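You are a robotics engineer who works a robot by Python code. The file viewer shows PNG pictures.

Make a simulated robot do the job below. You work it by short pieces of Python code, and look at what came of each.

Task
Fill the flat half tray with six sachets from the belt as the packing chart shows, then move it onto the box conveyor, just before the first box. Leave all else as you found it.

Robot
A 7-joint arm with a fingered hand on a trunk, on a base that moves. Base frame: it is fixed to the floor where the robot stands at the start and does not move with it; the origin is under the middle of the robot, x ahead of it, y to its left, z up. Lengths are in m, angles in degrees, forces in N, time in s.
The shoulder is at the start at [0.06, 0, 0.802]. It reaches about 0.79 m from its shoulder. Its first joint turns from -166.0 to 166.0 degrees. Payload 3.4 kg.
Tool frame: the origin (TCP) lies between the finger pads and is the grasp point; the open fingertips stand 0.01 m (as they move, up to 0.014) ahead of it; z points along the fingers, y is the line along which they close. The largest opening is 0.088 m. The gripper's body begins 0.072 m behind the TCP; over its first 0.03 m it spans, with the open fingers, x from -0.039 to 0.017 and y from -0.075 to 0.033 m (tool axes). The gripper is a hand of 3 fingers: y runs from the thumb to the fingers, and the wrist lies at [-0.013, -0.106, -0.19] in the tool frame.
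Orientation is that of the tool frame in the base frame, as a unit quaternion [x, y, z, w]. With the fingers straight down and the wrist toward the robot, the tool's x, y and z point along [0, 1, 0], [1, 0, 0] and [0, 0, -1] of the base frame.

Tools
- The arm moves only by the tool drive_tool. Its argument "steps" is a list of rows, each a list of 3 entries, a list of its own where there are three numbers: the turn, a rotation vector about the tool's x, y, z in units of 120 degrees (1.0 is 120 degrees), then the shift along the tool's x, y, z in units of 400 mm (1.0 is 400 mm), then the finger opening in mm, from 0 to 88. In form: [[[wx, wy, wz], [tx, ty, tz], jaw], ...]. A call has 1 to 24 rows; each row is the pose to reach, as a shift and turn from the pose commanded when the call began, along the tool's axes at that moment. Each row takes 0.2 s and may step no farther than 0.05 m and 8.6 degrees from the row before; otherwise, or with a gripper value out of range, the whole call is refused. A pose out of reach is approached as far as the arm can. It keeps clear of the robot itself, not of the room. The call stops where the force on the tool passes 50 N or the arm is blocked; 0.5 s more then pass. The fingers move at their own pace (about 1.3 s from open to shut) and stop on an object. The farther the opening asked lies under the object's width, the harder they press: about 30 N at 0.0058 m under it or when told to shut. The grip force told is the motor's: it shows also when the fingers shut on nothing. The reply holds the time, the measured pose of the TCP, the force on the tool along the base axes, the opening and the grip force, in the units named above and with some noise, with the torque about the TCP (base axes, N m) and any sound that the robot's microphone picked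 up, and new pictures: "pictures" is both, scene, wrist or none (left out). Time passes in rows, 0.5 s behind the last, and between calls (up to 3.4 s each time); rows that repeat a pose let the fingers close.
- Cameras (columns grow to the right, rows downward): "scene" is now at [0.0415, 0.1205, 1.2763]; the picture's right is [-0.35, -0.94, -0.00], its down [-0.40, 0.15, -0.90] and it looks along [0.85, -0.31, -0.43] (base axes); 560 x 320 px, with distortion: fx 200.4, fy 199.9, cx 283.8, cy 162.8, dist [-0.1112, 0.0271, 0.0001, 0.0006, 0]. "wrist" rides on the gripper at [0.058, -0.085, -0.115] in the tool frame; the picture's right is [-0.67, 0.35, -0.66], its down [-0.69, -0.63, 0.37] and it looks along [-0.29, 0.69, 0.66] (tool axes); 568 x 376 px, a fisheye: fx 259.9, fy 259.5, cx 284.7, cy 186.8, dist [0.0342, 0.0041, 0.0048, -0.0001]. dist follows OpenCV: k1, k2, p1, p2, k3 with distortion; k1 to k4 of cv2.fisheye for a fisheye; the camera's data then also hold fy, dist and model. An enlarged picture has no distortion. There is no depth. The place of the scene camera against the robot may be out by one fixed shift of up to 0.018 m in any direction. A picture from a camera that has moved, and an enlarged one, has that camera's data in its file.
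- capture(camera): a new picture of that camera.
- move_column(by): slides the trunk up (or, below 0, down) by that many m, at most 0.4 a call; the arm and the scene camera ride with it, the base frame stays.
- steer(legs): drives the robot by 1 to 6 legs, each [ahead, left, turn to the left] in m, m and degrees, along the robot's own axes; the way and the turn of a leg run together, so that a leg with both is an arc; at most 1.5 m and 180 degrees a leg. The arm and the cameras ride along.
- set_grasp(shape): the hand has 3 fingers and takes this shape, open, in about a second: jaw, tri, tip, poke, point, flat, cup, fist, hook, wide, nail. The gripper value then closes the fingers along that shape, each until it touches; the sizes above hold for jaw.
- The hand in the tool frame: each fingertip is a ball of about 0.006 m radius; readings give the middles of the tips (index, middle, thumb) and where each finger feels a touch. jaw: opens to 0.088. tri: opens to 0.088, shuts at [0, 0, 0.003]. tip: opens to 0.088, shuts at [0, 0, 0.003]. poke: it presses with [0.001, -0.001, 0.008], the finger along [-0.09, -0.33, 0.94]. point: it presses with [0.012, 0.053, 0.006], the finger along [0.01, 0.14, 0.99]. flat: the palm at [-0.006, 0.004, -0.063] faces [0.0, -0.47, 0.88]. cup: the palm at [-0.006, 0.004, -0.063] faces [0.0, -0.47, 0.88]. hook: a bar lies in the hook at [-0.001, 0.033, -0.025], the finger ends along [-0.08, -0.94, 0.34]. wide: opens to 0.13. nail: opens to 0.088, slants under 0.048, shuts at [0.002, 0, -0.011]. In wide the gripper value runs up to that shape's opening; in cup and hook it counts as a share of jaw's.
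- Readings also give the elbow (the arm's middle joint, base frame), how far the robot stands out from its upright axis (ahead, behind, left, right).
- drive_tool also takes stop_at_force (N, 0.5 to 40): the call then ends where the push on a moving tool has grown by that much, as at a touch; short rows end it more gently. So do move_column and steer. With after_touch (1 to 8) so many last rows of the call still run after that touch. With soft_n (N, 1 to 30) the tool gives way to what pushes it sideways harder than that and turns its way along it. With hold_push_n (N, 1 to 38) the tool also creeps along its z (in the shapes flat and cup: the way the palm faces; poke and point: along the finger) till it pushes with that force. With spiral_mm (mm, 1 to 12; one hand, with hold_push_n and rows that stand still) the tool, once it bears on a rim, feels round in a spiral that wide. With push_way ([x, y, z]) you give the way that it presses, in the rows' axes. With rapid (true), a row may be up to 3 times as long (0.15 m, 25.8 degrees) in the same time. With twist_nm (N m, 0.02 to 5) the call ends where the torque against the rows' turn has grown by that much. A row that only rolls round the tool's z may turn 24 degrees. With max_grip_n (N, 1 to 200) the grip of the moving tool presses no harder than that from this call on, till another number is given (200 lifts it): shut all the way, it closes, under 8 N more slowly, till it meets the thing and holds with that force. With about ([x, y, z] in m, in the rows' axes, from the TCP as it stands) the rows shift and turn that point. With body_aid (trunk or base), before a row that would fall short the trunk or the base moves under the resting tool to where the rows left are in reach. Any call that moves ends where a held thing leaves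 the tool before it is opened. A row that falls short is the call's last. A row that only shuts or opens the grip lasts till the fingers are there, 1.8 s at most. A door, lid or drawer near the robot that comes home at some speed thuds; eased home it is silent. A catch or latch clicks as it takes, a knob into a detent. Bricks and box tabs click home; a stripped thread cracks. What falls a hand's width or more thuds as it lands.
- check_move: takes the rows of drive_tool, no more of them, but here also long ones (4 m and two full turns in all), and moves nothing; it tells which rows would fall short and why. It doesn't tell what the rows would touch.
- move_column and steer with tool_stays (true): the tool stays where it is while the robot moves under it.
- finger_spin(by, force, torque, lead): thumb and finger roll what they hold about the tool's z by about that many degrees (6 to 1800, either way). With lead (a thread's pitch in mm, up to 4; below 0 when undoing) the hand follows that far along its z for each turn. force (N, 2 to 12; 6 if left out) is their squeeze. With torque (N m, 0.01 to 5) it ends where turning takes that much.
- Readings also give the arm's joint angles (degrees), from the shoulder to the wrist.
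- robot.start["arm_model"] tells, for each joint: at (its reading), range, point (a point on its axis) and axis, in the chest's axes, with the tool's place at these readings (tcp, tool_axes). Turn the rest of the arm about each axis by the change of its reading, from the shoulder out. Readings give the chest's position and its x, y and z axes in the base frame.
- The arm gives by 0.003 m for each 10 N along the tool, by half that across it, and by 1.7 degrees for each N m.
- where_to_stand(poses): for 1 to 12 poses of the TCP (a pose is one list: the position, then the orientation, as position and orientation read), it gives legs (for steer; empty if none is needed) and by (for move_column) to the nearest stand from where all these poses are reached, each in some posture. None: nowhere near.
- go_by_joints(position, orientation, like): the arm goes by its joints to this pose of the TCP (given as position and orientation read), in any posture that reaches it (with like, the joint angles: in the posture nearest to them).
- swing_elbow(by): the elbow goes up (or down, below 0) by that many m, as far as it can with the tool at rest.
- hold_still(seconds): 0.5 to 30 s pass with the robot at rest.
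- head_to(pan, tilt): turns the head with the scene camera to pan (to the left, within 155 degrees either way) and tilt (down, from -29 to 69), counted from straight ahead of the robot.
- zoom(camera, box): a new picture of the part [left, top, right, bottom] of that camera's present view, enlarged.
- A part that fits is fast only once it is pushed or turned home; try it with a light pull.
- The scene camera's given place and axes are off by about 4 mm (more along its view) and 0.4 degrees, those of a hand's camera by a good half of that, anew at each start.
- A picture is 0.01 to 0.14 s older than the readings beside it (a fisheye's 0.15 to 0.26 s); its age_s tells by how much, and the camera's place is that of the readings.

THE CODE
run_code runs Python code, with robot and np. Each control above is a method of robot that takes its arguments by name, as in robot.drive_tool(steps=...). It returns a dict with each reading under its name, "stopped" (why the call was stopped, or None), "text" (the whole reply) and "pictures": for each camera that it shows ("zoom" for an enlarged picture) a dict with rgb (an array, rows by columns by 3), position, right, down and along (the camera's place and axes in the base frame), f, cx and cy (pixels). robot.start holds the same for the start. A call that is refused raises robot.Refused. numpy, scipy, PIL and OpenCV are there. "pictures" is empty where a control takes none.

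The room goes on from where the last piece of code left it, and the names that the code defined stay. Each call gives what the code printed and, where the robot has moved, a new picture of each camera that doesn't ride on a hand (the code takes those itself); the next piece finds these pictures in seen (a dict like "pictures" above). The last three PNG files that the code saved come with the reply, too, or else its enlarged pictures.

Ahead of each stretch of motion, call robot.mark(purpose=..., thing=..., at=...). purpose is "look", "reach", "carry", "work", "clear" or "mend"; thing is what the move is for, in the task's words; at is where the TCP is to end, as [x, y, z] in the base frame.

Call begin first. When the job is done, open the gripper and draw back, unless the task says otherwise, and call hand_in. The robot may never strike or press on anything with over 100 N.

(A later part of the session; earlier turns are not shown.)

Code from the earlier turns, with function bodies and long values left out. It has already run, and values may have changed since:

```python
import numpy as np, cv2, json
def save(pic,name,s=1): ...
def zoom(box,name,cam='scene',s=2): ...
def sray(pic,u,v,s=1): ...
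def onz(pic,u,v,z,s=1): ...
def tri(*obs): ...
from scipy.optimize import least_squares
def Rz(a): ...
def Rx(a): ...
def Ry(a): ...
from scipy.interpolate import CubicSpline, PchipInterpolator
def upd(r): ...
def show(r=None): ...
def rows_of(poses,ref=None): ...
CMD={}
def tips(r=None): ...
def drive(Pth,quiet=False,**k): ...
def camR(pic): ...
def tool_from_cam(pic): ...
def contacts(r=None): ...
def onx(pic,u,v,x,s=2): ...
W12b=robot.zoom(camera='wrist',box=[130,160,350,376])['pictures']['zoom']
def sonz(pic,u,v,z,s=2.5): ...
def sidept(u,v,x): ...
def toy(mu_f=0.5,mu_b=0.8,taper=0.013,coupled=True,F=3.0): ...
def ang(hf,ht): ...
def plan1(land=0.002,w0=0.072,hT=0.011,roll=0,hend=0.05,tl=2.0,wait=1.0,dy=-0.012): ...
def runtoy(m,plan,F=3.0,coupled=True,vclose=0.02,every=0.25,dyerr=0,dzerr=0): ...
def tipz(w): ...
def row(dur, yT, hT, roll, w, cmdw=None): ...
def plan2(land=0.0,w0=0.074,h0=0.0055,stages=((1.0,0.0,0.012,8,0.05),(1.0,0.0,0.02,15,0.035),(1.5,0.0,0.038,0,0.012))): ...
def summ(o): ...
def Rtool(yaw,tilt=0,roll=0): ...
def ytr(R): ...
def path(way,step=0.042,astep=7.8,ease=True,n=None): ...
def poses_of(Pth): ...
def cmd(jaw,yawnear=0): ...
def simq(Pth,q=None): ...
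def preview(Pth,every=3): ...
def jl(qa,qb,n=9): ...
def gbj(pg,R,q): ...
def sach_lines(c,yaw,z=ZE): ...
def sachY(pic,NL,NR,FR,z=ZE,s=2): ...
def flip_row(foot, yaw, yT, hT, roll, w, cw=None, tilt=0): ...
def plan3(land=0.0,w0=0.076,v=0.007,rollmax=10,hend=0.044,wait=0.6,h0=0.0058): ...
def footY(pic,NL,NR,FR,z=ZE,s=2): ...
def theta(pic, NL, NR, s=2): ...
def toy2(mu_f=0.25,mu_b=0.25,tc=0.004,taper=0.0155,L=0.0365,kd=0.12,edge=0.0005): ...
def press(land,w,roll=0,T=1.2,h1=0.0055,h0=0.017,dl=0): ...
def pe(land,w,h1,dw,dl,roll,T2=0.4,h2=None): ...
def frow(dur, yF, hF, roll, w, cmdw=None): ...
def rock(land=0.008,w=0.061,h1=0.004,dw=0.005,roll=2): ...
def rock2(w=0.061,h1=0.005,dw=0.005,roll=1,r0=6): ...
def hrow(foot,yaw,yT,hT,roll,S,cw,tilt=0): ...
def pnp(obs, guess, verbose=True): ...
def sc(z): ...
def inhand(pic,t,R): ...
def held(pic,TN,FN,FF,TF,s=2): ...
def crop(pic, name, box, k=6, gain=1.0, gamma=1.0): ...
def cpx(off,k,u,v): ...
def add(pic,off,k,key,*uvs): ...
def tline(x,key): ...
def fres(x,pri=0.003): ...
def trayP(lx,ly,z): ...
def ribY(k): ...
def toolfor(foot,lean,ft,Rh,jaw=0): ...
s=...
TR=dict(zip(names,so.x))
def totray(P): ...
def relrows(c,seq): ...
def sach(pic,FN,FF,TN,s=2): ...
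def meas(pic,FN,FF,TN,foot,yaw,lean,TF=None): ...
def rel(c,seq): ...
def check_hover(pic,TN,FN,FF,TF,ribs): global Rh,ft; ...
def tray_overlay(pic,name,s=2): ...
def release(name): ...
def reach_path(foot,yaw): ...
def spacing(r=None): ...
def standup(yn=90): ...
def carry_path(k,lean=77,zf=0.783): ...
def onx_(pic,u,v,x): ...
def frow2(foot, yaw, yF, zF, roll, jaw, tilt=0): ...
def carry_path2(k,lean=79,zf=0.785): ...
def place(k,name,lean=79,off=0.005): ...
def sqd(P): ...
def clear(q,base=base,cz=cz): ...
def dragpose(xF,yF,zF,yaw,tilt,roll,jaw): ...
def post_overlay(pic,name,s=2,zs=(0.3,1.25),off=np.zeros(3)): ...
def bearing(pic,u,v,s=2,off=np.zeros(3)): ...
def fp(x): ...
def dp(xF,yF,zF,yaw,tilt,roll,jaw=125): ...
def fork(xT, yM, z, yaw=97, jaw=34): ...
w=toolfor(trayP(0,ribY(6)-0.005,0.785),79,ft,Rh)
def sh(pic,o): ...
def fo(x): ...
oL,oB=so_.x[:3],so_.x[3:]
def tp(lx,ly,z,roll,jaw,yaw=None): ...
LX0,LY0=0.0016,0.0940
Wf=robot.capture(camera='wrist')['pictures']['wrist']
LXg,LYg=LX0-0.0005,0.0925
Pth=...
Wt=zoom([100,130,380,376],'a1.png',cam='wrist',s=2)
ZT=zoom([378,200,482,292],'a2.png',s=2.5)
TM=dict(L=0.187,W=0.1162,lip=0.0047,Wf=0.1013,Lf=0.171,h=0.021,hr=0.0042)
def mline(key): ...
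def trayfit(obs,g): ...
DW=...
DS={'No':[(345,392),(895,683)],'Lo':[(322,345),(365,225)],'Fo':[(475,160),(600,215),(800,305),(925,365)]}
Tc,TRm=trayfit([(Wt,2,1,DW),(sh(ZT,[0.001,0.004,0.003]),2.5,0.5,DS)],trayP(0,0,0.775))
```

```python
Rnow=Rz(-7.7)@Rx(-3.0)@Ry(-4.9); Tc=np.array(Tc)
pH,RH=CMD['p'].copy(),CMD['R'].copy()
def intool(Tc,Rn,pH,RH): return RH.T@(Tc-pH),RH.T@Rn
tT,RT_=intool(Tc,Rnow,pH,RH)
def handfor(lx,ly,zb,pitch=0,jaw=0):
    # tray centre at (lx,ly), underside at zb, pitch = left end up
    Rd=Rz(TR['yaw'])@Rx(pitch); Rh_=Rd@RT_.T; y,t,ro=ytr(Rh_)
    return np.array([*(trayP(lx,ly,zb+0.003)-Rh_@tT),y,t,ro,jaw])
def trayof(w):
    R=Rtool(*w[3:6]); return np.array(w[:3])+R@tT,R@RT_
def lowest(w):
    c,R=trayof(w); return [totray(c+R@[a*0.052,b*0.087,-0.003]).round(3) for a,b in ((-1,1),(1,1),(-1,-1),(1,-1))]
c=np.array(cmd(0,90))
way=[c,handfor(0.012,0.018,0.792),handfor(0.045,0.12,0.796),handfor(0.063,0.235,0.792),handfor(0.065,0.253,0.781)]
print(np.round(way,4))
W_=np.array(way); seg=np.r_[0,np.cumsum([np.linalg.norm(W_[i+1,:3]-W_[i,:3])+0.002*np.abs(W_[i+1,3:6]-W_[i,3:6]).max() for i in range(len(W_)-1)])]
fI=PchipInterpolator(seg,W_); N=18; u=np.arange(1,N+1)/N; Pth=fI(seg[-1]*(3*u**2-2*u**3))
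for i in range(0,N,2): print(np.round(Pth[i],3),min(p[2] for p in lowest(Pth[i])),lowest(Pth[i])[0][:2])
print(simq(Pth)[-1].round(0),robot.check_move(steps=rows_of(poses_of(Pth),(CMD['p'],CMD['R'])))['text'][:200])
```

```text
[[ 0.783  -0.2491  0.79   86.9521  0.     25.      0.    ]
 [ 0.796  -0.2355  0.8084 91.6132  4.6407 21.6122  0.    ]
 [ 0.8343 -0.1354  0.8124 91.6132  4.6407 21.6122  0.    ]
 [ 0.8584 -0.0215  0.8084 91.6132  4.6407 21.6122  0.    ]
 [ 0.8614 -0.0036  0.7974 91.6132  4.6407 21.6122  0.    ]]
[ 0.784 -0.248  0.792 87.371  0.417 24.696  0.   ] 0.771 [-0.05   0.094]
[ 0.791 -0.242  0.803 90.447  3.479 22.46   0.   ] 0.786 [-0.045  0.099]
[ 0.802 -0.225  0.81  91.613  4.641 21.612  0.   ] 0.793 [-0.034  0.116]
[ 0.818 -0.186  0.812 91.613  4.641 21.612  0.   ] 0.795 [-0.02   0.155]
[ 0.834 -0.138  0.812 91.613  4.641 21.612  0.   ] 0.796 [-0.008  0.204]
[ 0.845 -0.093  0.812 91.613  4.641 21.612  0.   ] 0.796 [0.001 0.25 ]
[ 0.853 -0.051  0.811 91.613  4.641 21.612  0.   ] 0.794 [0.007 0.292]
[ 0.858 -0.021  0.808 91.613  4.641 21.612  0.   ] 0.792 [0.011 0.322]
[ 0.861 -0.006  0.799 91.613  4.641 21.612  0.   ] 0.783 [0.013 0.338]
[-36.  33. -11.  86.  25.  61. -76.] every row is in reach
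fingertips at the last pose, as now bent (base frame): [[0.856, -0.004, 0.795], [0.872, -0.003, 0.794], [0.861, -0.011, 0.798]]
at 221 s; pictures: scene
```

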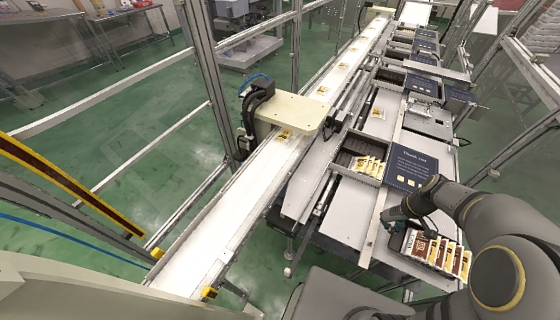

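```python
way=[c,handfor(0.012,0.018,0.793),handfor(0.045,0.12,0.799),handfor(0.062,0.232,0.796),handfor(0.064,0.253,0.788)]
W_=np.array(way); seg=np.r_[0,np.cumsum([np.linalg.norm(W_[i+1,:3]-W_[i,:3])+0.002*np.abs(W_[i+1,3:6]-W_[i,3:6]).max() for i in range(len(W_)-1)])]
fI=PchipInterpolator(seg,W_); Pth=fI(seg[-1]*(3*u**2-2*u**3))
r=drive(Pth); contacts()
Wt=zoom([100,130,380,376],'a1.png',cam='wrist',s=2)
ZT=zoom([300,165,410,255],'a2.png',s=2.5)
Wl=zoom([200,30,440,270],'a3.png',cam='wrist',s=2)
```

```text
t 225.9 stopped None p [ 0.8601 -0.0033  0.8043] yaw/tilt/roll [91.6  4.7 21.5] F [-0.1, -0.4, -1.4] T [0.13, 0.03, -0.02] w 0.0 g 25.2
  q [-35.5, 32.6, -10.6, 85.5, 24.7, 62.0, -75.4] elbow [0.6266, -0.1531, 1.1295] base [0.429, -0.2506, 0.5] chest [0.4274, -0.2471, 0.931] tips [[0.0047, -0.0003, 0.0027], [-0.0099, 0.0003, 0.0032], [-0.0012, -0.0056, 0.0018]]
   {'touch': [[0.0049, -0.0027, 0.0034], [-0.0121, -0.0024, 0.0063], [-0.0009, -0.0051, 0.0002]], "joints allow a turn about the tool's z of": [180.0, -60.0]}
  err [-0.3  0.3 -0.1]
   index [0.0047, -0.0003, 0.0027] [0.0049, -0.0027, 0.0034] [ 0.2 -2.4  0.7]
   middle [-0.0099, 0.0003, 0.0032] [-0.0121, -0.0024, 0.0063] [-2.2 -2.7  3.1]
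   thumb [-0.0012, -0.0056, 0.0018] [-0.0009, -0.0051, 0.0002] [ 0.3  0.5 -1.6]
at 226 s; pictures: scene, a1.png, a2.png, a3.png
```

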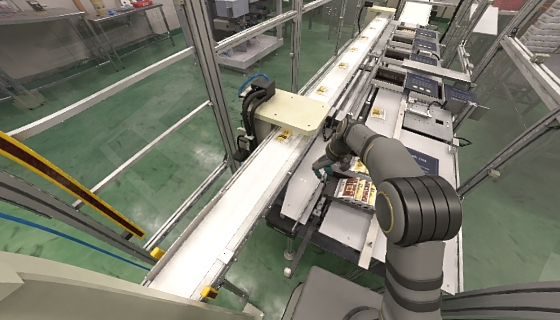

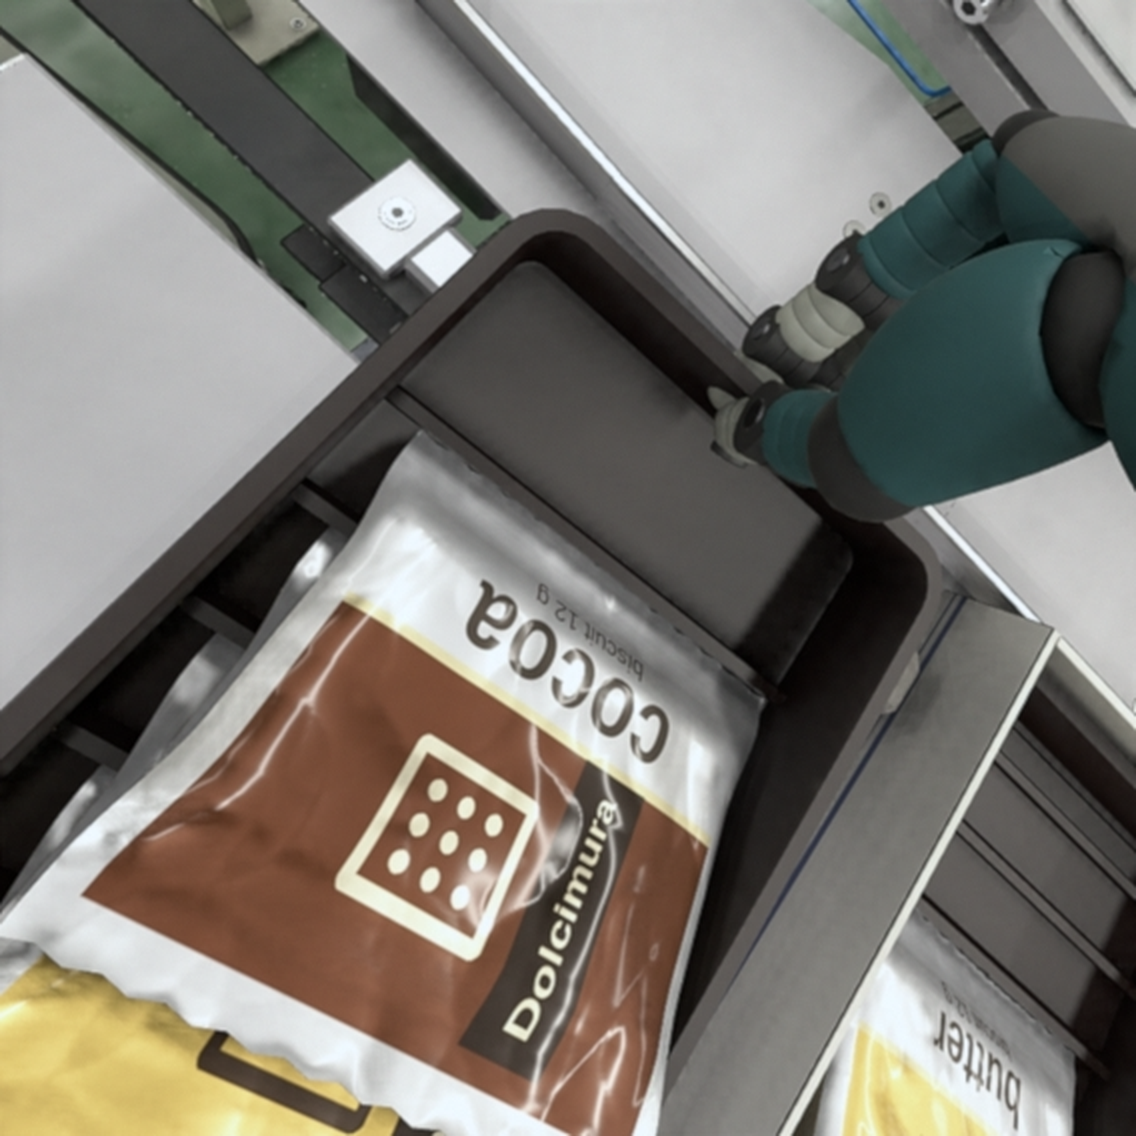

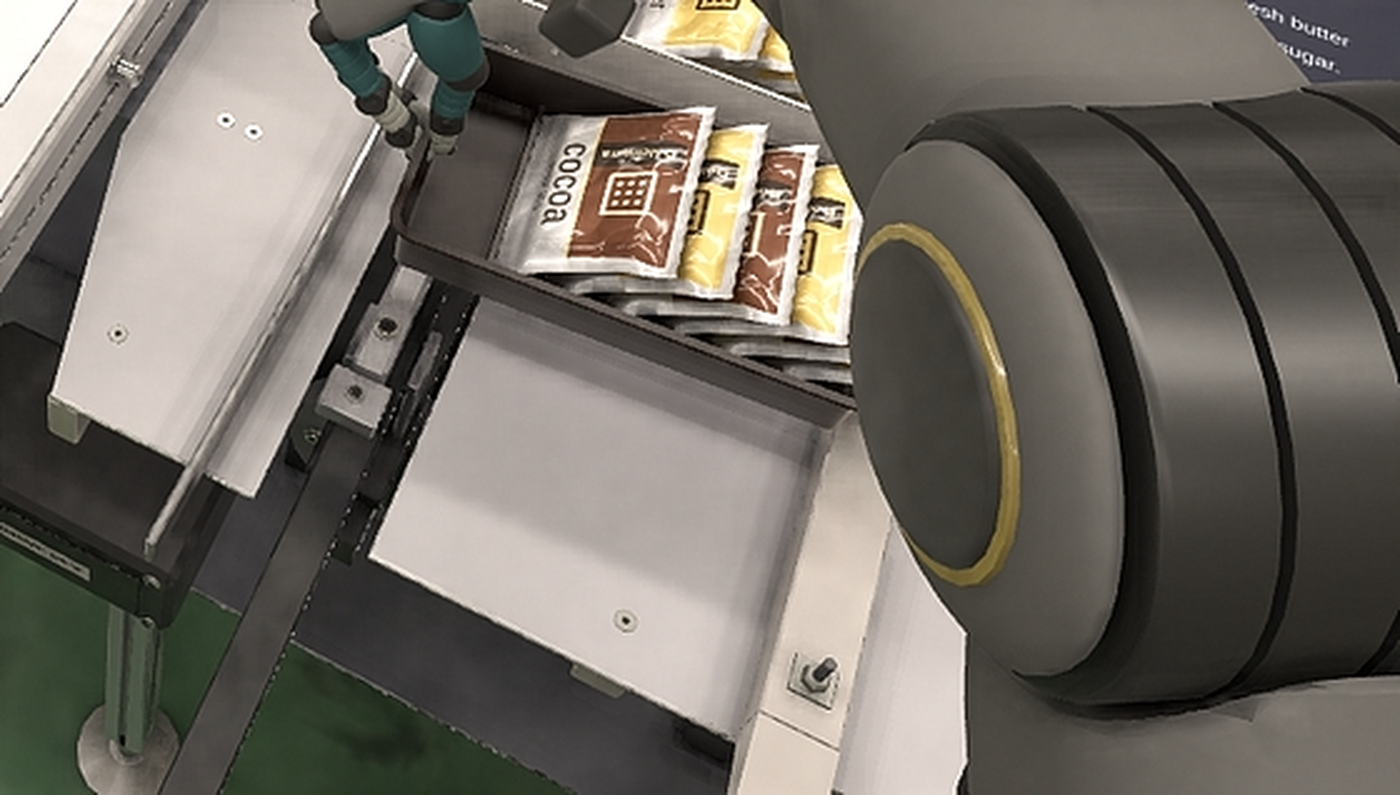

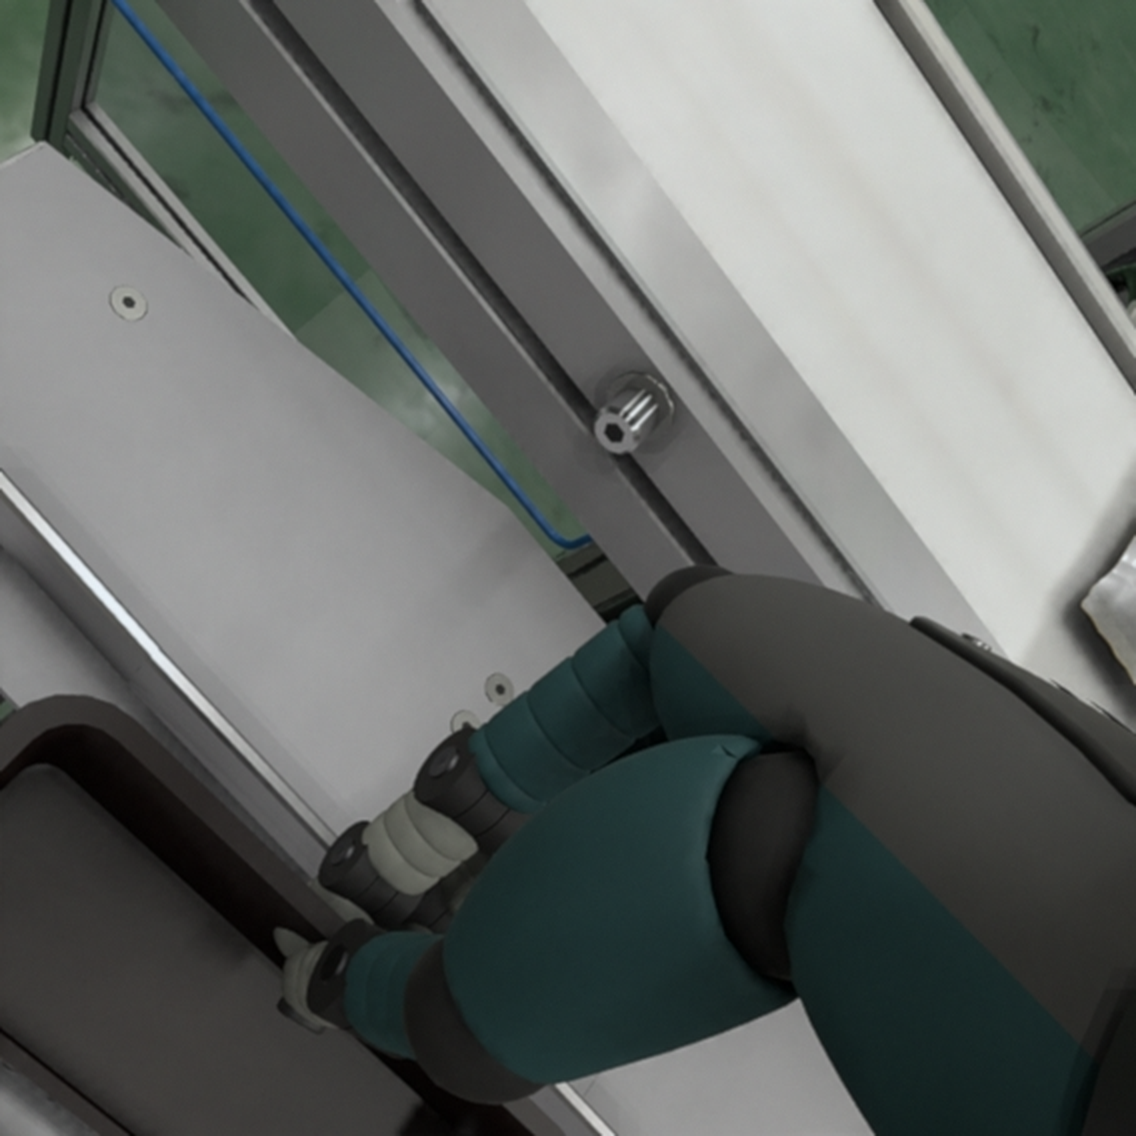

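```python
DW={'Lo':[(590,220),(745,358),(905,520)],'Li':[(580,240),(725,378)],'Lf':[(545,270),(708,412),(815,512),(843,545)],'No':[(515,220),(0,712)],'Ni':[(530,240),(0,760)],'Nf':[(515,268),(400,385)],
    'Fo':[(935,615),(668,1065)],'Fi':[(922,605),(680,1020)],'Ff':[(846,580),(778,690)],'r6':[(393,395),(778,692)]}
DS={'No':[(405,232),(855,408)],'Lo':[(392,212),(415,165)],'Fo':[(490,48),(680,112)]}
trayfit([(Wt,2,1,DW)],trayP(0.064,0.253,0.79))
Tc,TRm=trayfit([(Wt,2,1,DW),(sh(ZT,oL),2.5,0.5,DS)],trayP(0.064,0.253,0.79))
for nm,z,uvs in (('left rail top',0.7725,((455,0),(600,180),(745,333),(925,513),(1020,617))),('left rail foot',0.753,((415,0),(600,205))),('plate edge',0.753,((30,55),(355,358))),('box top',0.80,((1055,632),(785,1136))),('box foot',0.753,((965,597),))):
    print(nm,[totray(onz(Wt,*uv,z,2))[:2].round(4) for uv in uvs])
P,res=tri((Wt,397,212,2),(W12b,532,240,2)); print('block screw',totray(P).round(4),res)
print(totray(tool_from_cam(Wt)[0]).round(4),totray(CMD['p']).round(4))
print('right rail top L (scene)',[totray(onz(sh(ZT,oL),*uv,0.7725,2.5))[:2].round(4) for uv in ((759,712),(833,440))],'R',[totray(onz(sh(ZT,oL),*uv,0.7725,2.5))[:2].round(4) for uv in ((838,748),(892,520))])
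```

```text
centre [0.0694 0.2524 0.7884] yaw 1.0, left end up 2.0, far side down 5.1 rms 0.56
  bottom corners [array([0.011, 0.335, 0.793]), array([0.115, 0.343, 0.784]), array([0.024, 0.162, 0.787]), array([0.127, 0.17 , 0.778])]
centre [0.0693 0.2518 0.79  ] yaw 1.3, left end up 2.7, far side down 7.0 rms 0.84
  bottom corners [array([0.011, 0.334, 0.797]), array([0.114, 0.343, 0.785]), array([0.024, 0.161, 0.789]), array([0.127, 0.169, 0.777])]
left rail top [array([-0.0417,  0.3667]), array([0.0093, 0.3625]), array([0.0602, 0.3627]), array([0.1296, 0.365 ]), array([0.1717, 0.3645])]
left rail foot [array([-0.0537,  0.3662]), array([0.0128, 0.3645])]
plate edge [array([-0.0836,  0.2989]), array([0.0029, 0.2988])]
box top [array([0.1586, 0.3585]), array([0.1596, 0.2545])]
box foot [array([0.1682, 0.3632])]
block screw [-0.0194  0.329   0.737 ] [0.0005, 0.0005]
[0.064  0.3425 0.806 ] [0.0653 0.3418 0.8044]
right rail top L (scene) [array([-0.0816,  0.1553]), array([0.0322, 0.1548])] R [array([-0.0805,  0.1287]), array([0.0105, 0.1285])]
at 226 s; pictures: none, as the robot has not moved
```

```python
w=robot.capture(camera='wrist')['pictures']['wrist']; save(w,'w',2)
z1=zoom([270,140,410,275],'z1')
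s=robot.capture(camera='scene')['pictures']['scene']; save(s,'s',2)
show()
```

```text
Traceback (most recent call last):
  File "code176", line 1, in <module>
    w=robot.capture(camera='wrist')['pictures']['wrist']; save(w,'w',2)
                                                          ~~~~^^^^^^^^^
  File "code1", line 10, in save
    im.save(name)
    ~~~~~~~^^^^^^
ValueError: unknown file extension:
at 226 s; pictures: none, as the robot has not moved
```

```python
w=robot.capture(camera='wrist')['pictures']['wrist']; save(w,'w.png',2)
z1=zoom([270,140,410,275],'z1.png')
s=robot.capture(camera='scene')['pictures']['scene']; save(s,'s.png',2)
show()
```

```text
t 225.9 stopped None p [ 0.8601 -0.0033  0.8043] yaw/tilt/roll [91.6  4.7 21.5] F [-0.1, -0.4, -1.4] T [0.13, 0.03, -0.02] w 0.0 g 25.2
  q [-35.5, 32.6, -10.6, 85.5, 24.7, 62.0, -75.4] elbow [0.6266, -0.1531, 1.1295] base [0.429, -0.2506, 0.5] chest [0.4274, -0.2471, 0.931] tips [[0.0047, -0.0003, 0.0027], [-0.0099, 0.0003, 0.0032], [-0.0012, -0.0056, 0.0018]]
   {'touch': [[0.0049, -0.0027, 0.0034], [-0.0121, -0.0024, 0.0063], [-0.0009, -0.0051, 0.0002]], "joints allow a turn about the tool's z of": [180.0, -60.0]}
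at 226 s; pictures: w.png, z1.png, s.png
```

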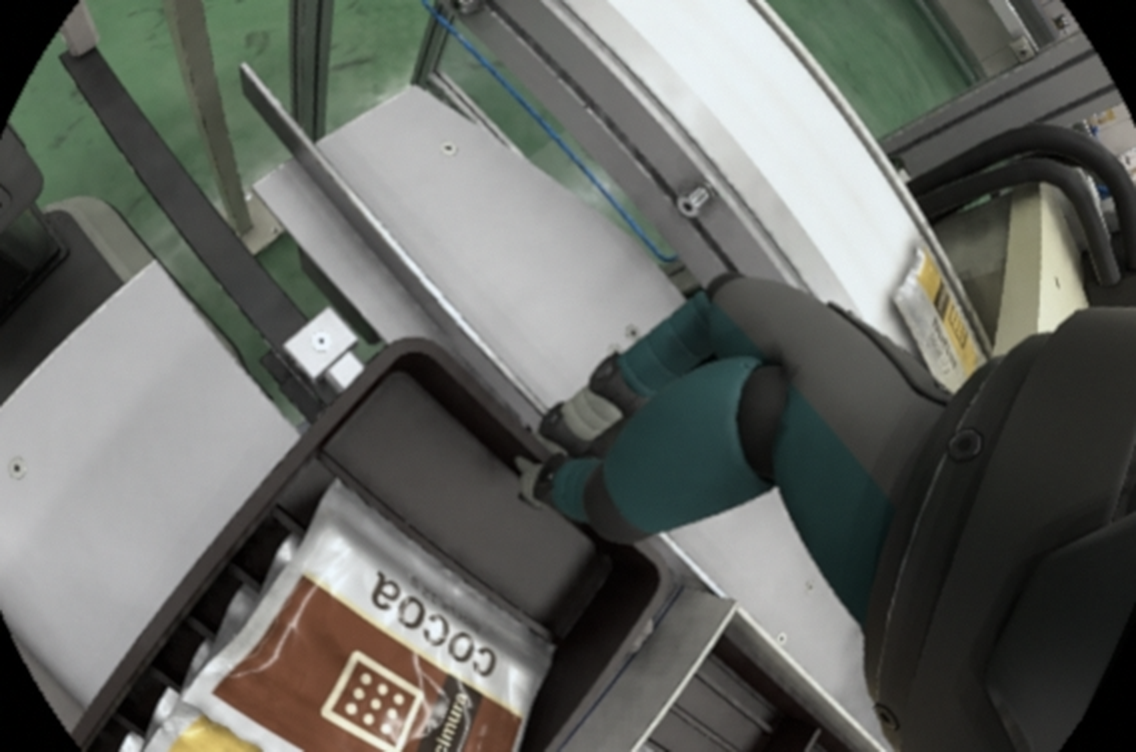

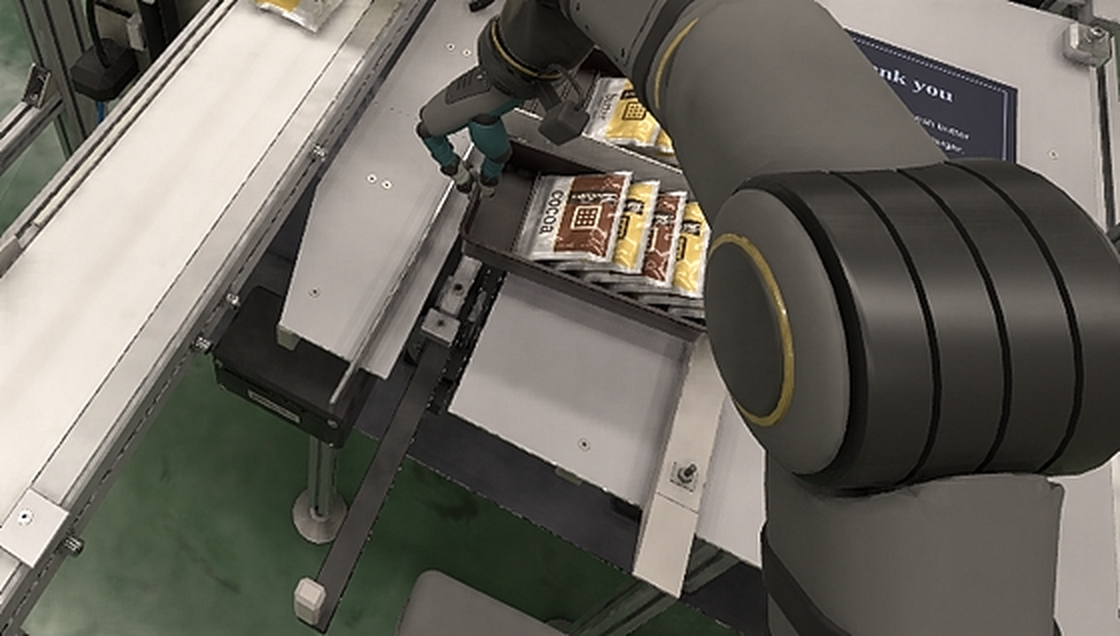

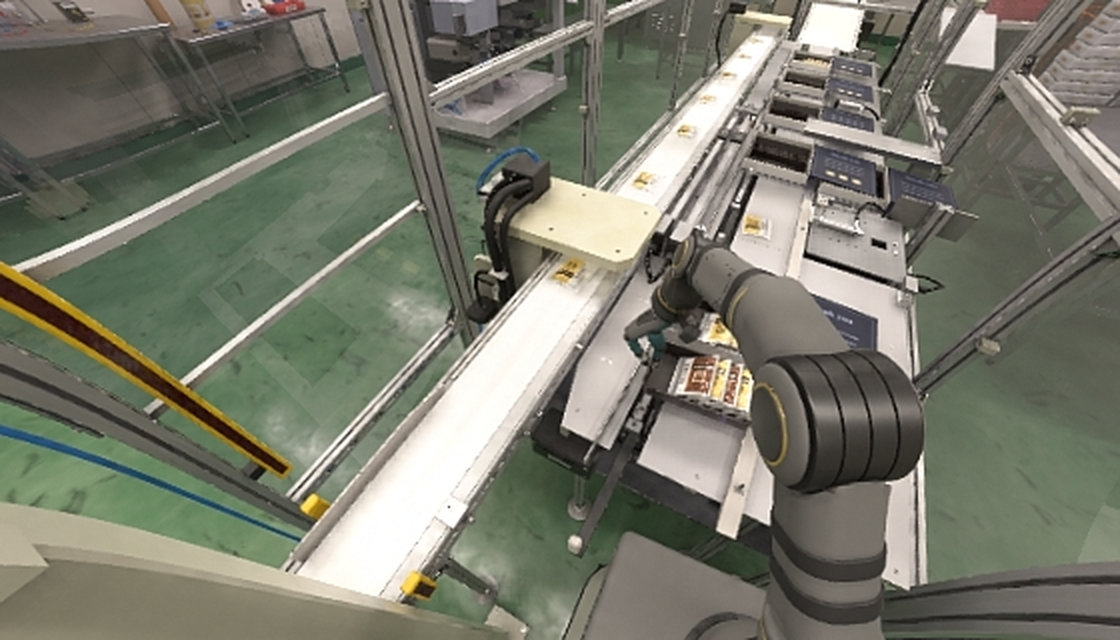

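```python
tT,RT_=intool(Tc,Rz(1.1)@Rx(2.3)@Ry(6),CMD['p'],CMD['R'])
P,e=tri((w,321,341,2),(sh(z1,oL),440,323,2)); print('block',totray(P).round(3),e)
w0=cmd(0,90); print(np.round(w0,3),lowest(w0))
for zb,pitch in ((0.775,2.5),(0.763,3),(0.753,0)):
    ww=handfor(0.067,0.2525,zb,pitch); print(ww.round(3),totray(ww[:3]).round(4),lowest(ww))
way=[w0,handfor(0.067,0.2528,0.778,3),handfor(0.067,0.2528,0.764,3)]
Pth=path(way,step=0.006,astep=2.0); print(len(Pth))
for p_ in Pth: print(lowest(p_))
preview(Pth)
```

```text
block [-0.02   0.328  0.738] [0.0011, 0.0011]
[ 0.86  -0.004  0.804 91.613  4.641 21.612  0.   ] [array([0.011, 0.335, 0.796]), array([0.114, 0.343, 0.785]), array([0.024, 0.161, 0.789]), array([0.127, 0.169, 0.778])]
[ 0.863 -0.003  0.793 87.218 -1.355 21.453  0.   ] [0.0684 0.3425 0.793 ] [array([0.015, 0.34 , 0.779]), array([0.119, 0.34 , 0.779]), array([0.015, 0.166, 0.771]), array([0.119, 0.166, 0.771])]
[ 0.863 -0.003  0.782 87.207 -1.358 20.953  0.   ] [0.0684 0.3424 0.7818] [array([0.015, 0.34 , 0.768]), array([0.119, 0.34 , 0.768]), array([0.015, 0.166, 0.758]), array([0.119, 0.166, 0.758])]
[ 0.864 -0.002  0.767 87.277 -1.342 23.954  0.   ] [0.0684 0.3431 0.767 ] [array([0.015, 0.339, 0.753]), array([0.119, 0.339, 0.753]), array([0.015, 0.165, 0.753]), array([0.119, 0.165, 0.753])]
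8
[array([0.012, 0.335, 0.795]), array([0.115, 0.342, 0.786]), array([0.022, 0.162, 0.788]), array([0.126, 0.169, 0.778])]
[array([0.012, 0.337, 0.793]), array([0.116, 0.342, 0.786]), array([0.02 , 0.163, 0.785]), array([0.124, 0.168, 0.779])]
[array([0.013, 0.338, 0.791]), array([0.117, 0.341, 0.786]), array([0.018, 0.164, 0.782]), array([0.122, 0.167, 0.778])]
[array([0.014, 0.339, 0.787]), array([0.118, 0.34 , 0.786]), array([0.016, 0.165, 0.779]), array([0.12 , 0.166, 0.777])]
[array([0.015, 0.34 , 0.782]), array([0.119, 0.34 , 0.782]), array([0.015, 0.166, 0.773]), array([0.119, 0.166, 0.773])]
[array([0.015, 0.34 , 0.776]), array([0.119, 0.34 , 0.776]), array([0.015, 0.166, 0.767]), array([0.119, 0.166, 0.767])]
[array([0.015, 0.34 , 0.771]), array([0.119, 0.34 , 0.771]), array([0.015, 0.166, 0.762]), array([0.119, 0.166, 0.762])]
[array([0.015, 0.34 , 0.769]), array([0.119, 0.34 , 0.769]), array([0.015, 0.166, 0.759]), array([0.119, 0.166, 0.759])]
    1 [ 0.861 -0.003  0.804 91.034  3.853 21.526] [-36.  32. -11.  87.  25.  60. -75.] [ 0.63 -0.15  1.13] [0.356 0.358 0.485 0.451]
    4 [ 0.863 -0.003  0.801 87.871 -0.453 21.052] [-38.  29. -12.  92.  24.  53. -73.] [ 0.61 -0.16  1.14] [0.353 0.353 0.487 0.44 ]
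    7 [ 0.864 -0.003  0.785 87.207 -1.358 20.953] [-38.  30. -11.  94.  25.  50. -74.] [ 0.62 -0.15  1.14] [0.352 0.353 0.487 0.438]
    8 [ 0.864 -0.003  0.783 87.207 -1.358 20.953] [-38.  30. -11.  94.  25.  50. -74.] [ 0.62 -0.15  1.14] [0.352 0.353 0.487 0.438]
every row is in reach
fingertips at the last pose, as now bent (base frame): [[0.859, -0.004, 0.78], [0.874, -0.004, 0.78], [0.864, -0.009, 0.783]]
at 226 s; pictures: scene
```

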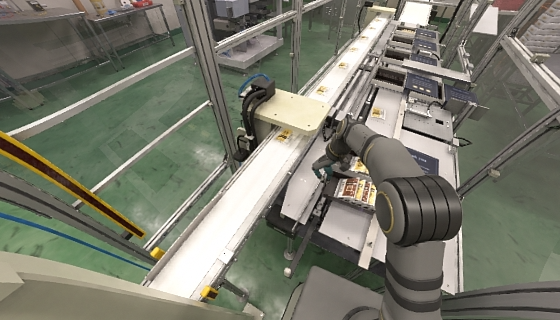

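```python
wE=way[-1]
robot.mark(purpose='carry',thing='filled half tray',at=[float(v) for v in handfor(0.067,0.2525,0.756,0)[:3]])
r=drive(Pth,stop_at_force=3,pictures='wrist')
contacts()
w=robot.capture(camera='wrist')['pictures']['wrist']; save(w,'w.png',2)
z1=zoom([300,165,410,255],'z1.png')
zw=zoom([100,130,380,376],'zw.png','wrist')
```

```text
t 228.0 stopped None p [ 0.864  -0.0032  0.7827] yaw/tilt/roll [87.2 -1.4 20.8] F [-0.6, -0.2, 0.2] T [0.08, -0.03, 0.01] w 0.0 g 25.8
  q [-37.1, 30.1, -10.9, 93.6, 24.7, 49.6, -73.9] elbow [0.6159, -0.1517, 1.1401] base [0.429, -0.2506, 0.5] chest [0.4274, -0.2471, 0.931] tips [[0.0047, -0.0003, 0.0027], [-0.0099, 0.0003, 0.0032], [-0.0012, -0.0056, 0.0018]]
   {'touch': [[0.0046, -0.0038, 0.0027], [-0.0111, -0.0023, 0.0063], [-0.0008, -0.0054, 0.0004]], "joints allow a turn about the tool's z of": [180.0, -80.0]}
  err [ 0.5 -0.3 -0.1]
   index [0.0047, -0.0003, 0.0027] [0.0046, -0.0038, 0.0027] [-0.1 -3.5  0. ]
   middle [-0.0099, 0.0003, 0.0032] [-0.0111, -0.0023, 0.0063] [-1.2 -2.6  3.1]
   thumb [-0.0012, -0.0056, 0.0018] [-0.0008, -0.0054, 0.0004] [ 0.4  0.2 -1.4]
at 228 s; pictures: scene, w.png, z1.png, zw.png
```

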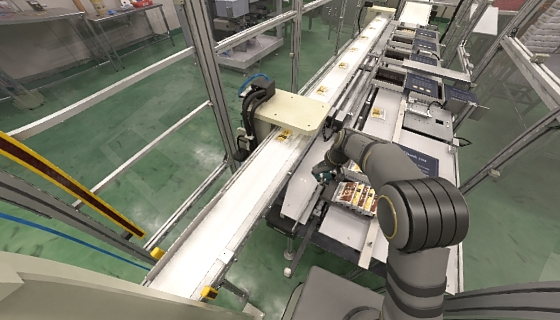

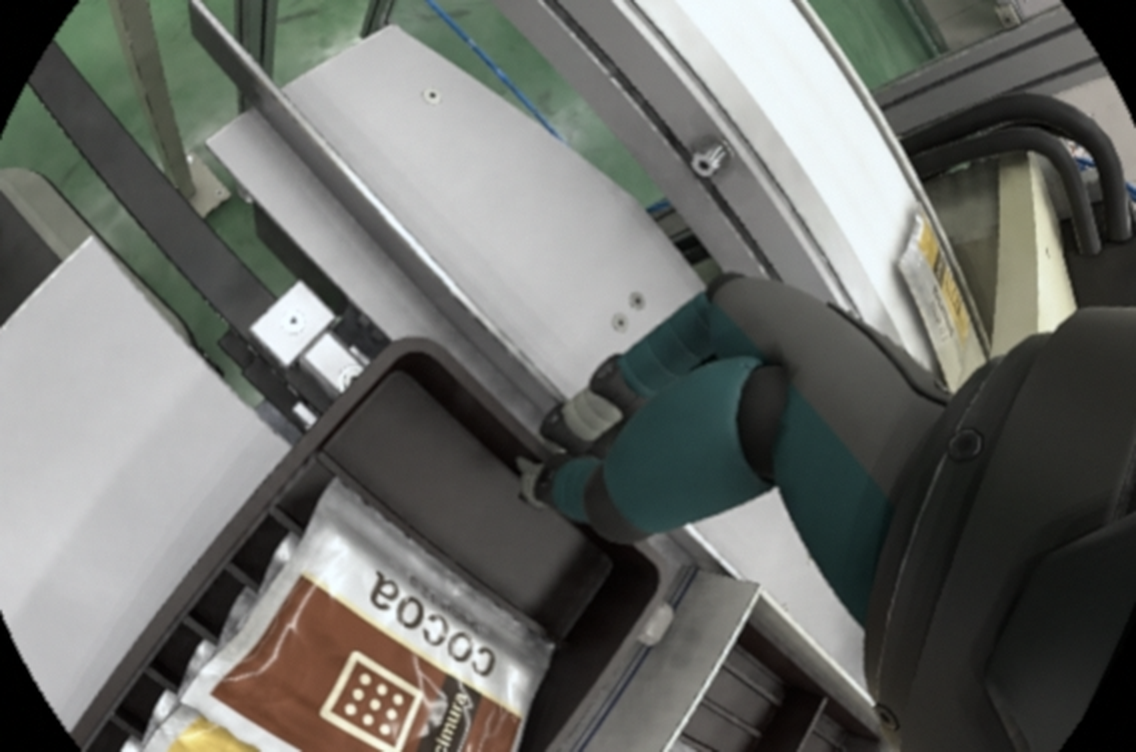

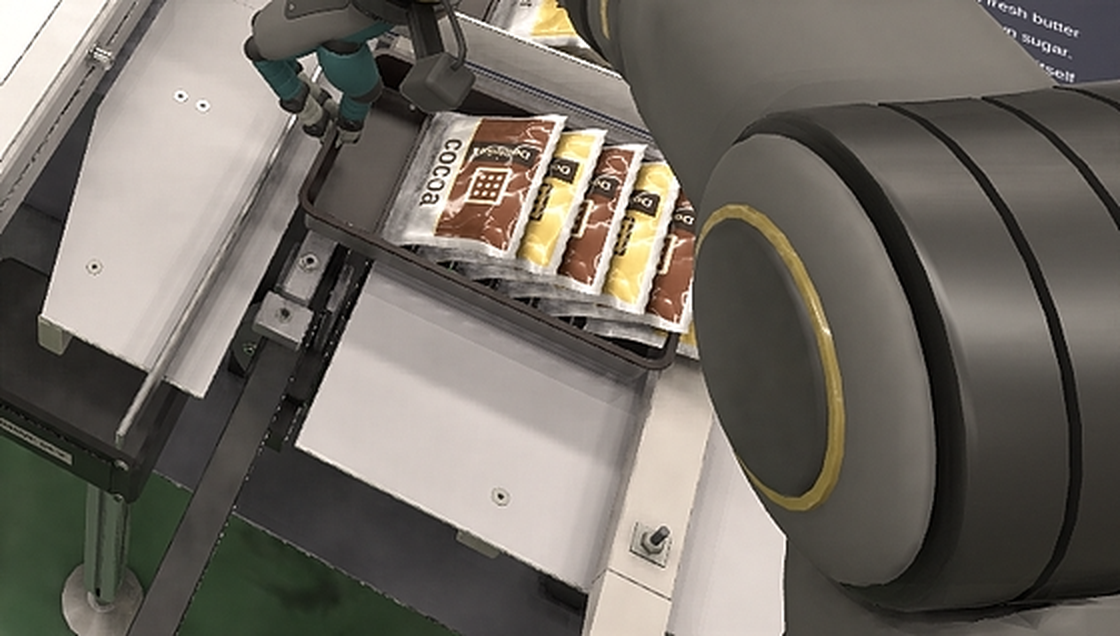

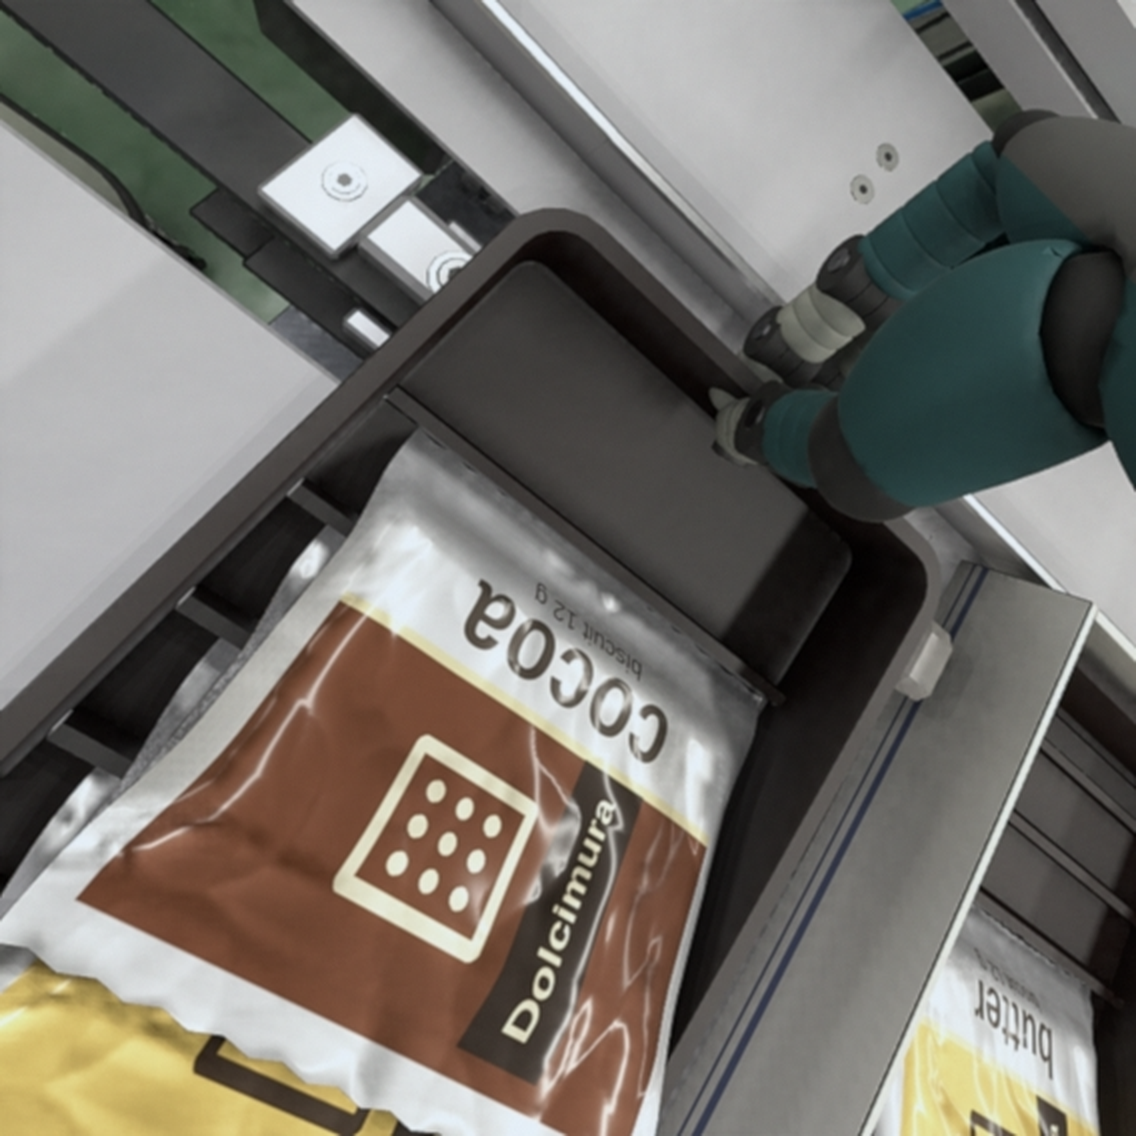

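```python
z2=zoom([345,195,385,225],'z2.png')
zs=sh(z1,oL)
print(totray(zs['position']))
for nm,uv,z in (('rim near-left',(303,215),0.792),('rim near-right',(665,369),0.783),('near rim mid',(480,298),0.787),('rail top inner',(650,400),0.7725),('rail top inner',(590,600),0.7725),('rail top outer',(707,430),0.7725)):
    print(nm,totray(onz(zs,*uv,z,2)).round(4))
r=upd(robot.hold_still(seconds=0.5)) if False else None
```

```text
[-0.3476  0.2788  1.3719]
rim near-left [0.0066 0.3344 0.792 ]
rim near-right [0.0166 0.1556 0.783 ]
near rim mid [0.008  0.2427 0.787 ]
rail top inner [0.0041 0.1562 0.7725]
rail top inner [-0.0976  0.1586  0.7725]
rail top outer [0.0022 0.1298 0.7725]
at 228 s; pictures: z2.png
```

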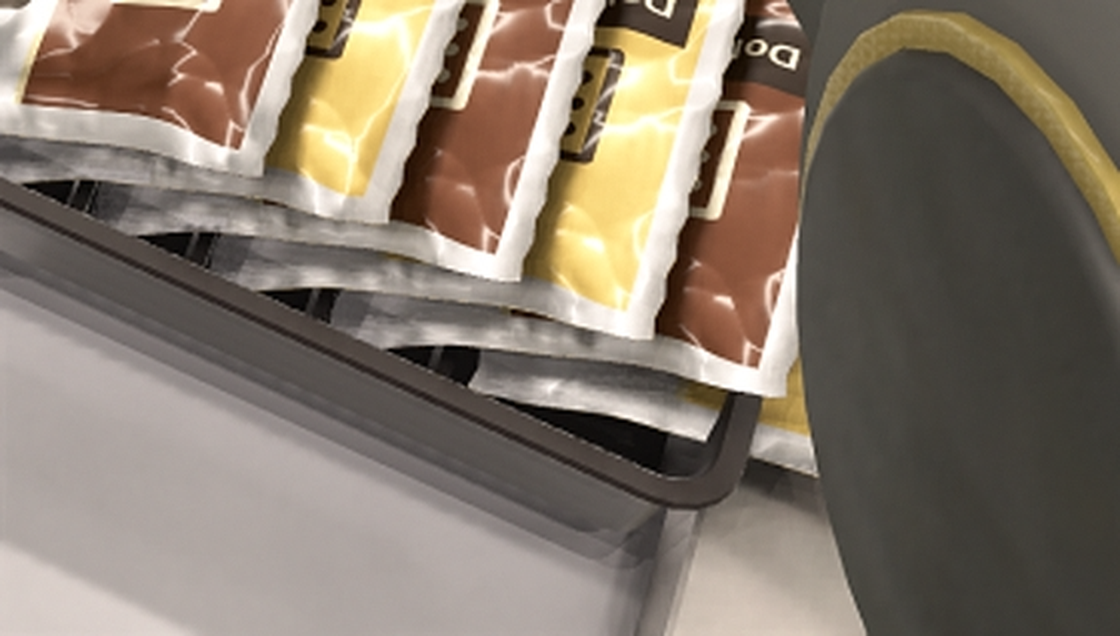

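```python
import os
print(os.getcwd())
fs=sorted([(os.path.getmtime(f),f) for f in os.listdir('.') if f.endswith('.png')])
print([f for t,f in fs])
pics={k:v for k,v in globals().items() if isinstance(v,dict) and 'rgb' in v}
for k,v in pics.items(): print(k,v['rgb'].shape,np.round(v['position'],3),round(v['f'],0),end=' | ')
z3=zoom([362,203,382,219],'z3.png')
```

```text
/workdir/runs/start0
['a.png', 'b.png', 'c.png', 'a1.png', 'a2.png', 'a3.png', 's.png', 'w.png', 'z1.png', 'zw.png', 'z2.png']
z2 (318, 560, 3) [ 0.446 -0.051  1.362] 1987.0 | z1 (318, 560, 3) [ 0.446 -0.051  1.362] 661.0 | z3 (318, 560, 3) [-0.042  0.049  1.316] 603.0 | S2 (320, 560, 3) [-0.042  0.049  1.316] 200.0 | Z_tray_pan80 (318, 560, 3) [-0.042  0.049  1.316] 603.0 | W0 (376, 568, 3) [ 0.146 -0.191  1.035] 260.0 | W0z (568, 568, 3) [ 0.146 -0.191  1.035] 456.0 | S0 (320, 560, 3) [0.042 0.12  1.276] 200.0 | S3 (320, 560, 3) [0.034 0.158 1.241] 200.0 | Zb1 (318, 560, 3) [0.034 0.158 1.241] 650.0 | Zb2 (318, 560, 3) [0.034 0.158 1.241] 687.0 | Zt (318, 560, 3) [0.034 0.158 1.241] 560.0 | pic (568, 568, 3) [0.349 0.314 0.93 ] 503.0 | s (320, 560, 3) [ 0.446 -0.051  1.362] 200.0 | Zs1 (318, 560, 3) [0.034 0.158 1.241] 1344.0 | Zs2 (318, 560, 3) [0.034 0.158 1.241] 985.0 | Zt2 (318, 560, 3) [0.034 0.158 1.241] 1582.0 | w (376, 568, 3) [ 0.799 -0.038  0.919] 260.0 | Za (318, 560, 3) [ 0.445 -0.051  1.362] 837.0 | Zw (568, 568, 3) [ 0.146 -0.191  1.035] 210.0 | Zc (318, 560, 3) [0.034 0.158 1.241] 595.0 | S4 (320, 560, 3) [0.034 0.158 1.371] 200.0 | Zs1b (318, 560, 3) [0.034 0.158 1.371] 1263.0 | Zs2b (318, 560, 3) [0.034 0.158 1.371] 1031.0 | Zcb (318, 560, 3) [0.034 0.158 1.371] 730.0 | Zu (318, 560, 3) [0.034 0.158 1.371] 842.0 | Zh (318, 560, 3) [0.034 0.158 1.371] 472.0 | S5 (320, 560, 3) [ 0.019 -0.014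  1.371] 200.0 | Zs2c (318, 560, 3) [ 0.019 -0.014  1.371] 845.0 | S6 (320, 560, 3) [-0.038 -0.118  1.445] 200.0 | Zch (318, 560, 3) [-0.038 -0.118  1.445] 664.0 | Zch2 (318, 560, 3) [-0.038 -0.118  1.445] 1388.0 | W1 (376, 568, 3) [0.155 0.053 1.05 ] 260.0 | W1z (568, 568, 3) [0.155 0.053 1.05 ] 478.0 | W2 (376, 568, 3) [0.339 0.303 0.977] 260.0 | S7 (320, 560, 3) [0.006 0.026 1.363] 200.0 | Z7 (318, 560, 3) [0.006 0.026 1.363] 622.0 | W2z (568, 568, 3) [0.339 0.303 0.977] 576.0 | W2y (568, 568, 3) [0.339 0.303 0.977] 1070.0 | W3z (568, 568, 3) [0.35  0.312 0.944] 503.0 | W4z (568, 568, 3) [0.351 0.313 0.93 ] 503.0 | W5z (568, 568, 3) [0.35  0.314 0.933] 503.0 | W6z (568, 568, 3) [0.348 0.312 0.954] 503.0 | W7z (568, 568, 3) [0.349 0.314 0.93 ] 503.0 | W8z (568, 568, 3) [0.345 0.312 0.927] 503.0 | W9z (568, 568, 3) [0.345 0.313 0.938] 503.0 | W10z (568, 568, 3) [0.345 0.313 0.938] 503.0 | W10y (568, 568, 3) [0.345 0.313 0.938] 1792.0 | W11z (568, 568, 3) [0.339 0.313 0.964] 576.0 | S8 (320, 560, 3) [ 0.446 -0.052  1.362] 200.0 | W12 (376, 568, 3) [ 0.599 -0.085  1.049] 260.0 | Z8a (318, 560, 3) [ 0.446 -0.052  1.362] 690.0 | Z8b (318, 560, 3) [ 0.446 -0.052  1.362] 981.0 | W12a (568, 568, 3) [ 0.599 -0.085  1.049] 477.0 | W12b (568, 568, 3) [ 0.599 -0.085  1.049] 507.0 | Zh1 (318, 560, 3) [ 0.446 -0.052  1.362] 795.0 | Wh1 (568, 568, 3) [ 0.599 -0.085  1.049] 607.0 | Wa (568, 568, 3) [0.463 0.134 0.968] 386.0 | S (320, 560, 3) [ 0.446 -0.052  1.362] 200.0 | Wb (568, 568, 3) [ 0.801 -0.149  1.019] 386.0 | WT1 (376, 568, 3) [ 0.801 -0.149  1.019] 260.0 | WT1z (568, 568, 3) [ 0.801 -0.149  1.019] 650.0 | ZT1 (318, 560, 3) [ 0.446 -0.052  1.362] 674.0 | Wc (568, 568, 3) [ 0.84  -0.228  0.95 ] 386.0 | WT2 (568, 568, 3) [ 0.826 -0.343  0.955] 519.0 | ZT2 (318, 560, 3) [ 0.446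 -0.052  1.363] 674.0 | Wd (568, 568, 3) [ 0.839 -0.23   0.923] 386.0 | We (568, 568, 3) [ 0.837 -0.24   0.991] 362.0 | ZT3 (318, 560, 3) [ 0.446 -0.052  1.363] 595.0 | ZT (318, 560, 3) [ 0.446 -0.051  1.362] 661.0 | Wc2 (568, 568, 3) [ 0.836 -0.307  0.943] 386.0 | Wf (376, 568, 3) [ 0.722 -0.313  0.897] 260.0 | Sn (320, 560, 3) [ 0.446 -0.052  1.362] 200.0 | Zp (318, 560, 3) [ 0.446 -0.051  1.362] 734.0 | Wg (376, 568, 3) [0.561 0.184 1.031] 260.0 | Wp (568, 568, 3) [0.561 0.184 1.031] 576.0 | Zq (318, 560, 3) [ 0.448 -0.048  1.364] 535.0 | ZL (318, 560, 3) [ 0.446 -0.052  1.363] 439.0 | Z2 (318, 560, 3) [ 0.448 -0.052  1.363] 674.0 | Wt (568, 568, 3) [ 0.814 -0.041  0.948] 380.0 | ZT2_ (318, 560, 3) [ 0.446 -0.052  1.363] 891.0 | Wu (568, 568, 3) [ 0.722 -0.313  0.897] 256.0 | Wl (568, 568, 3) [ 0.814 -0.041  0.948] 496.0 | zw (568, 568, 3) [ 0.799 -0.038  0.919] 380.0 | zs (318, 560, 3) [ 0.445 -0.044  1.372] 661.0 |
at 228 s; pictures: z3.png
```

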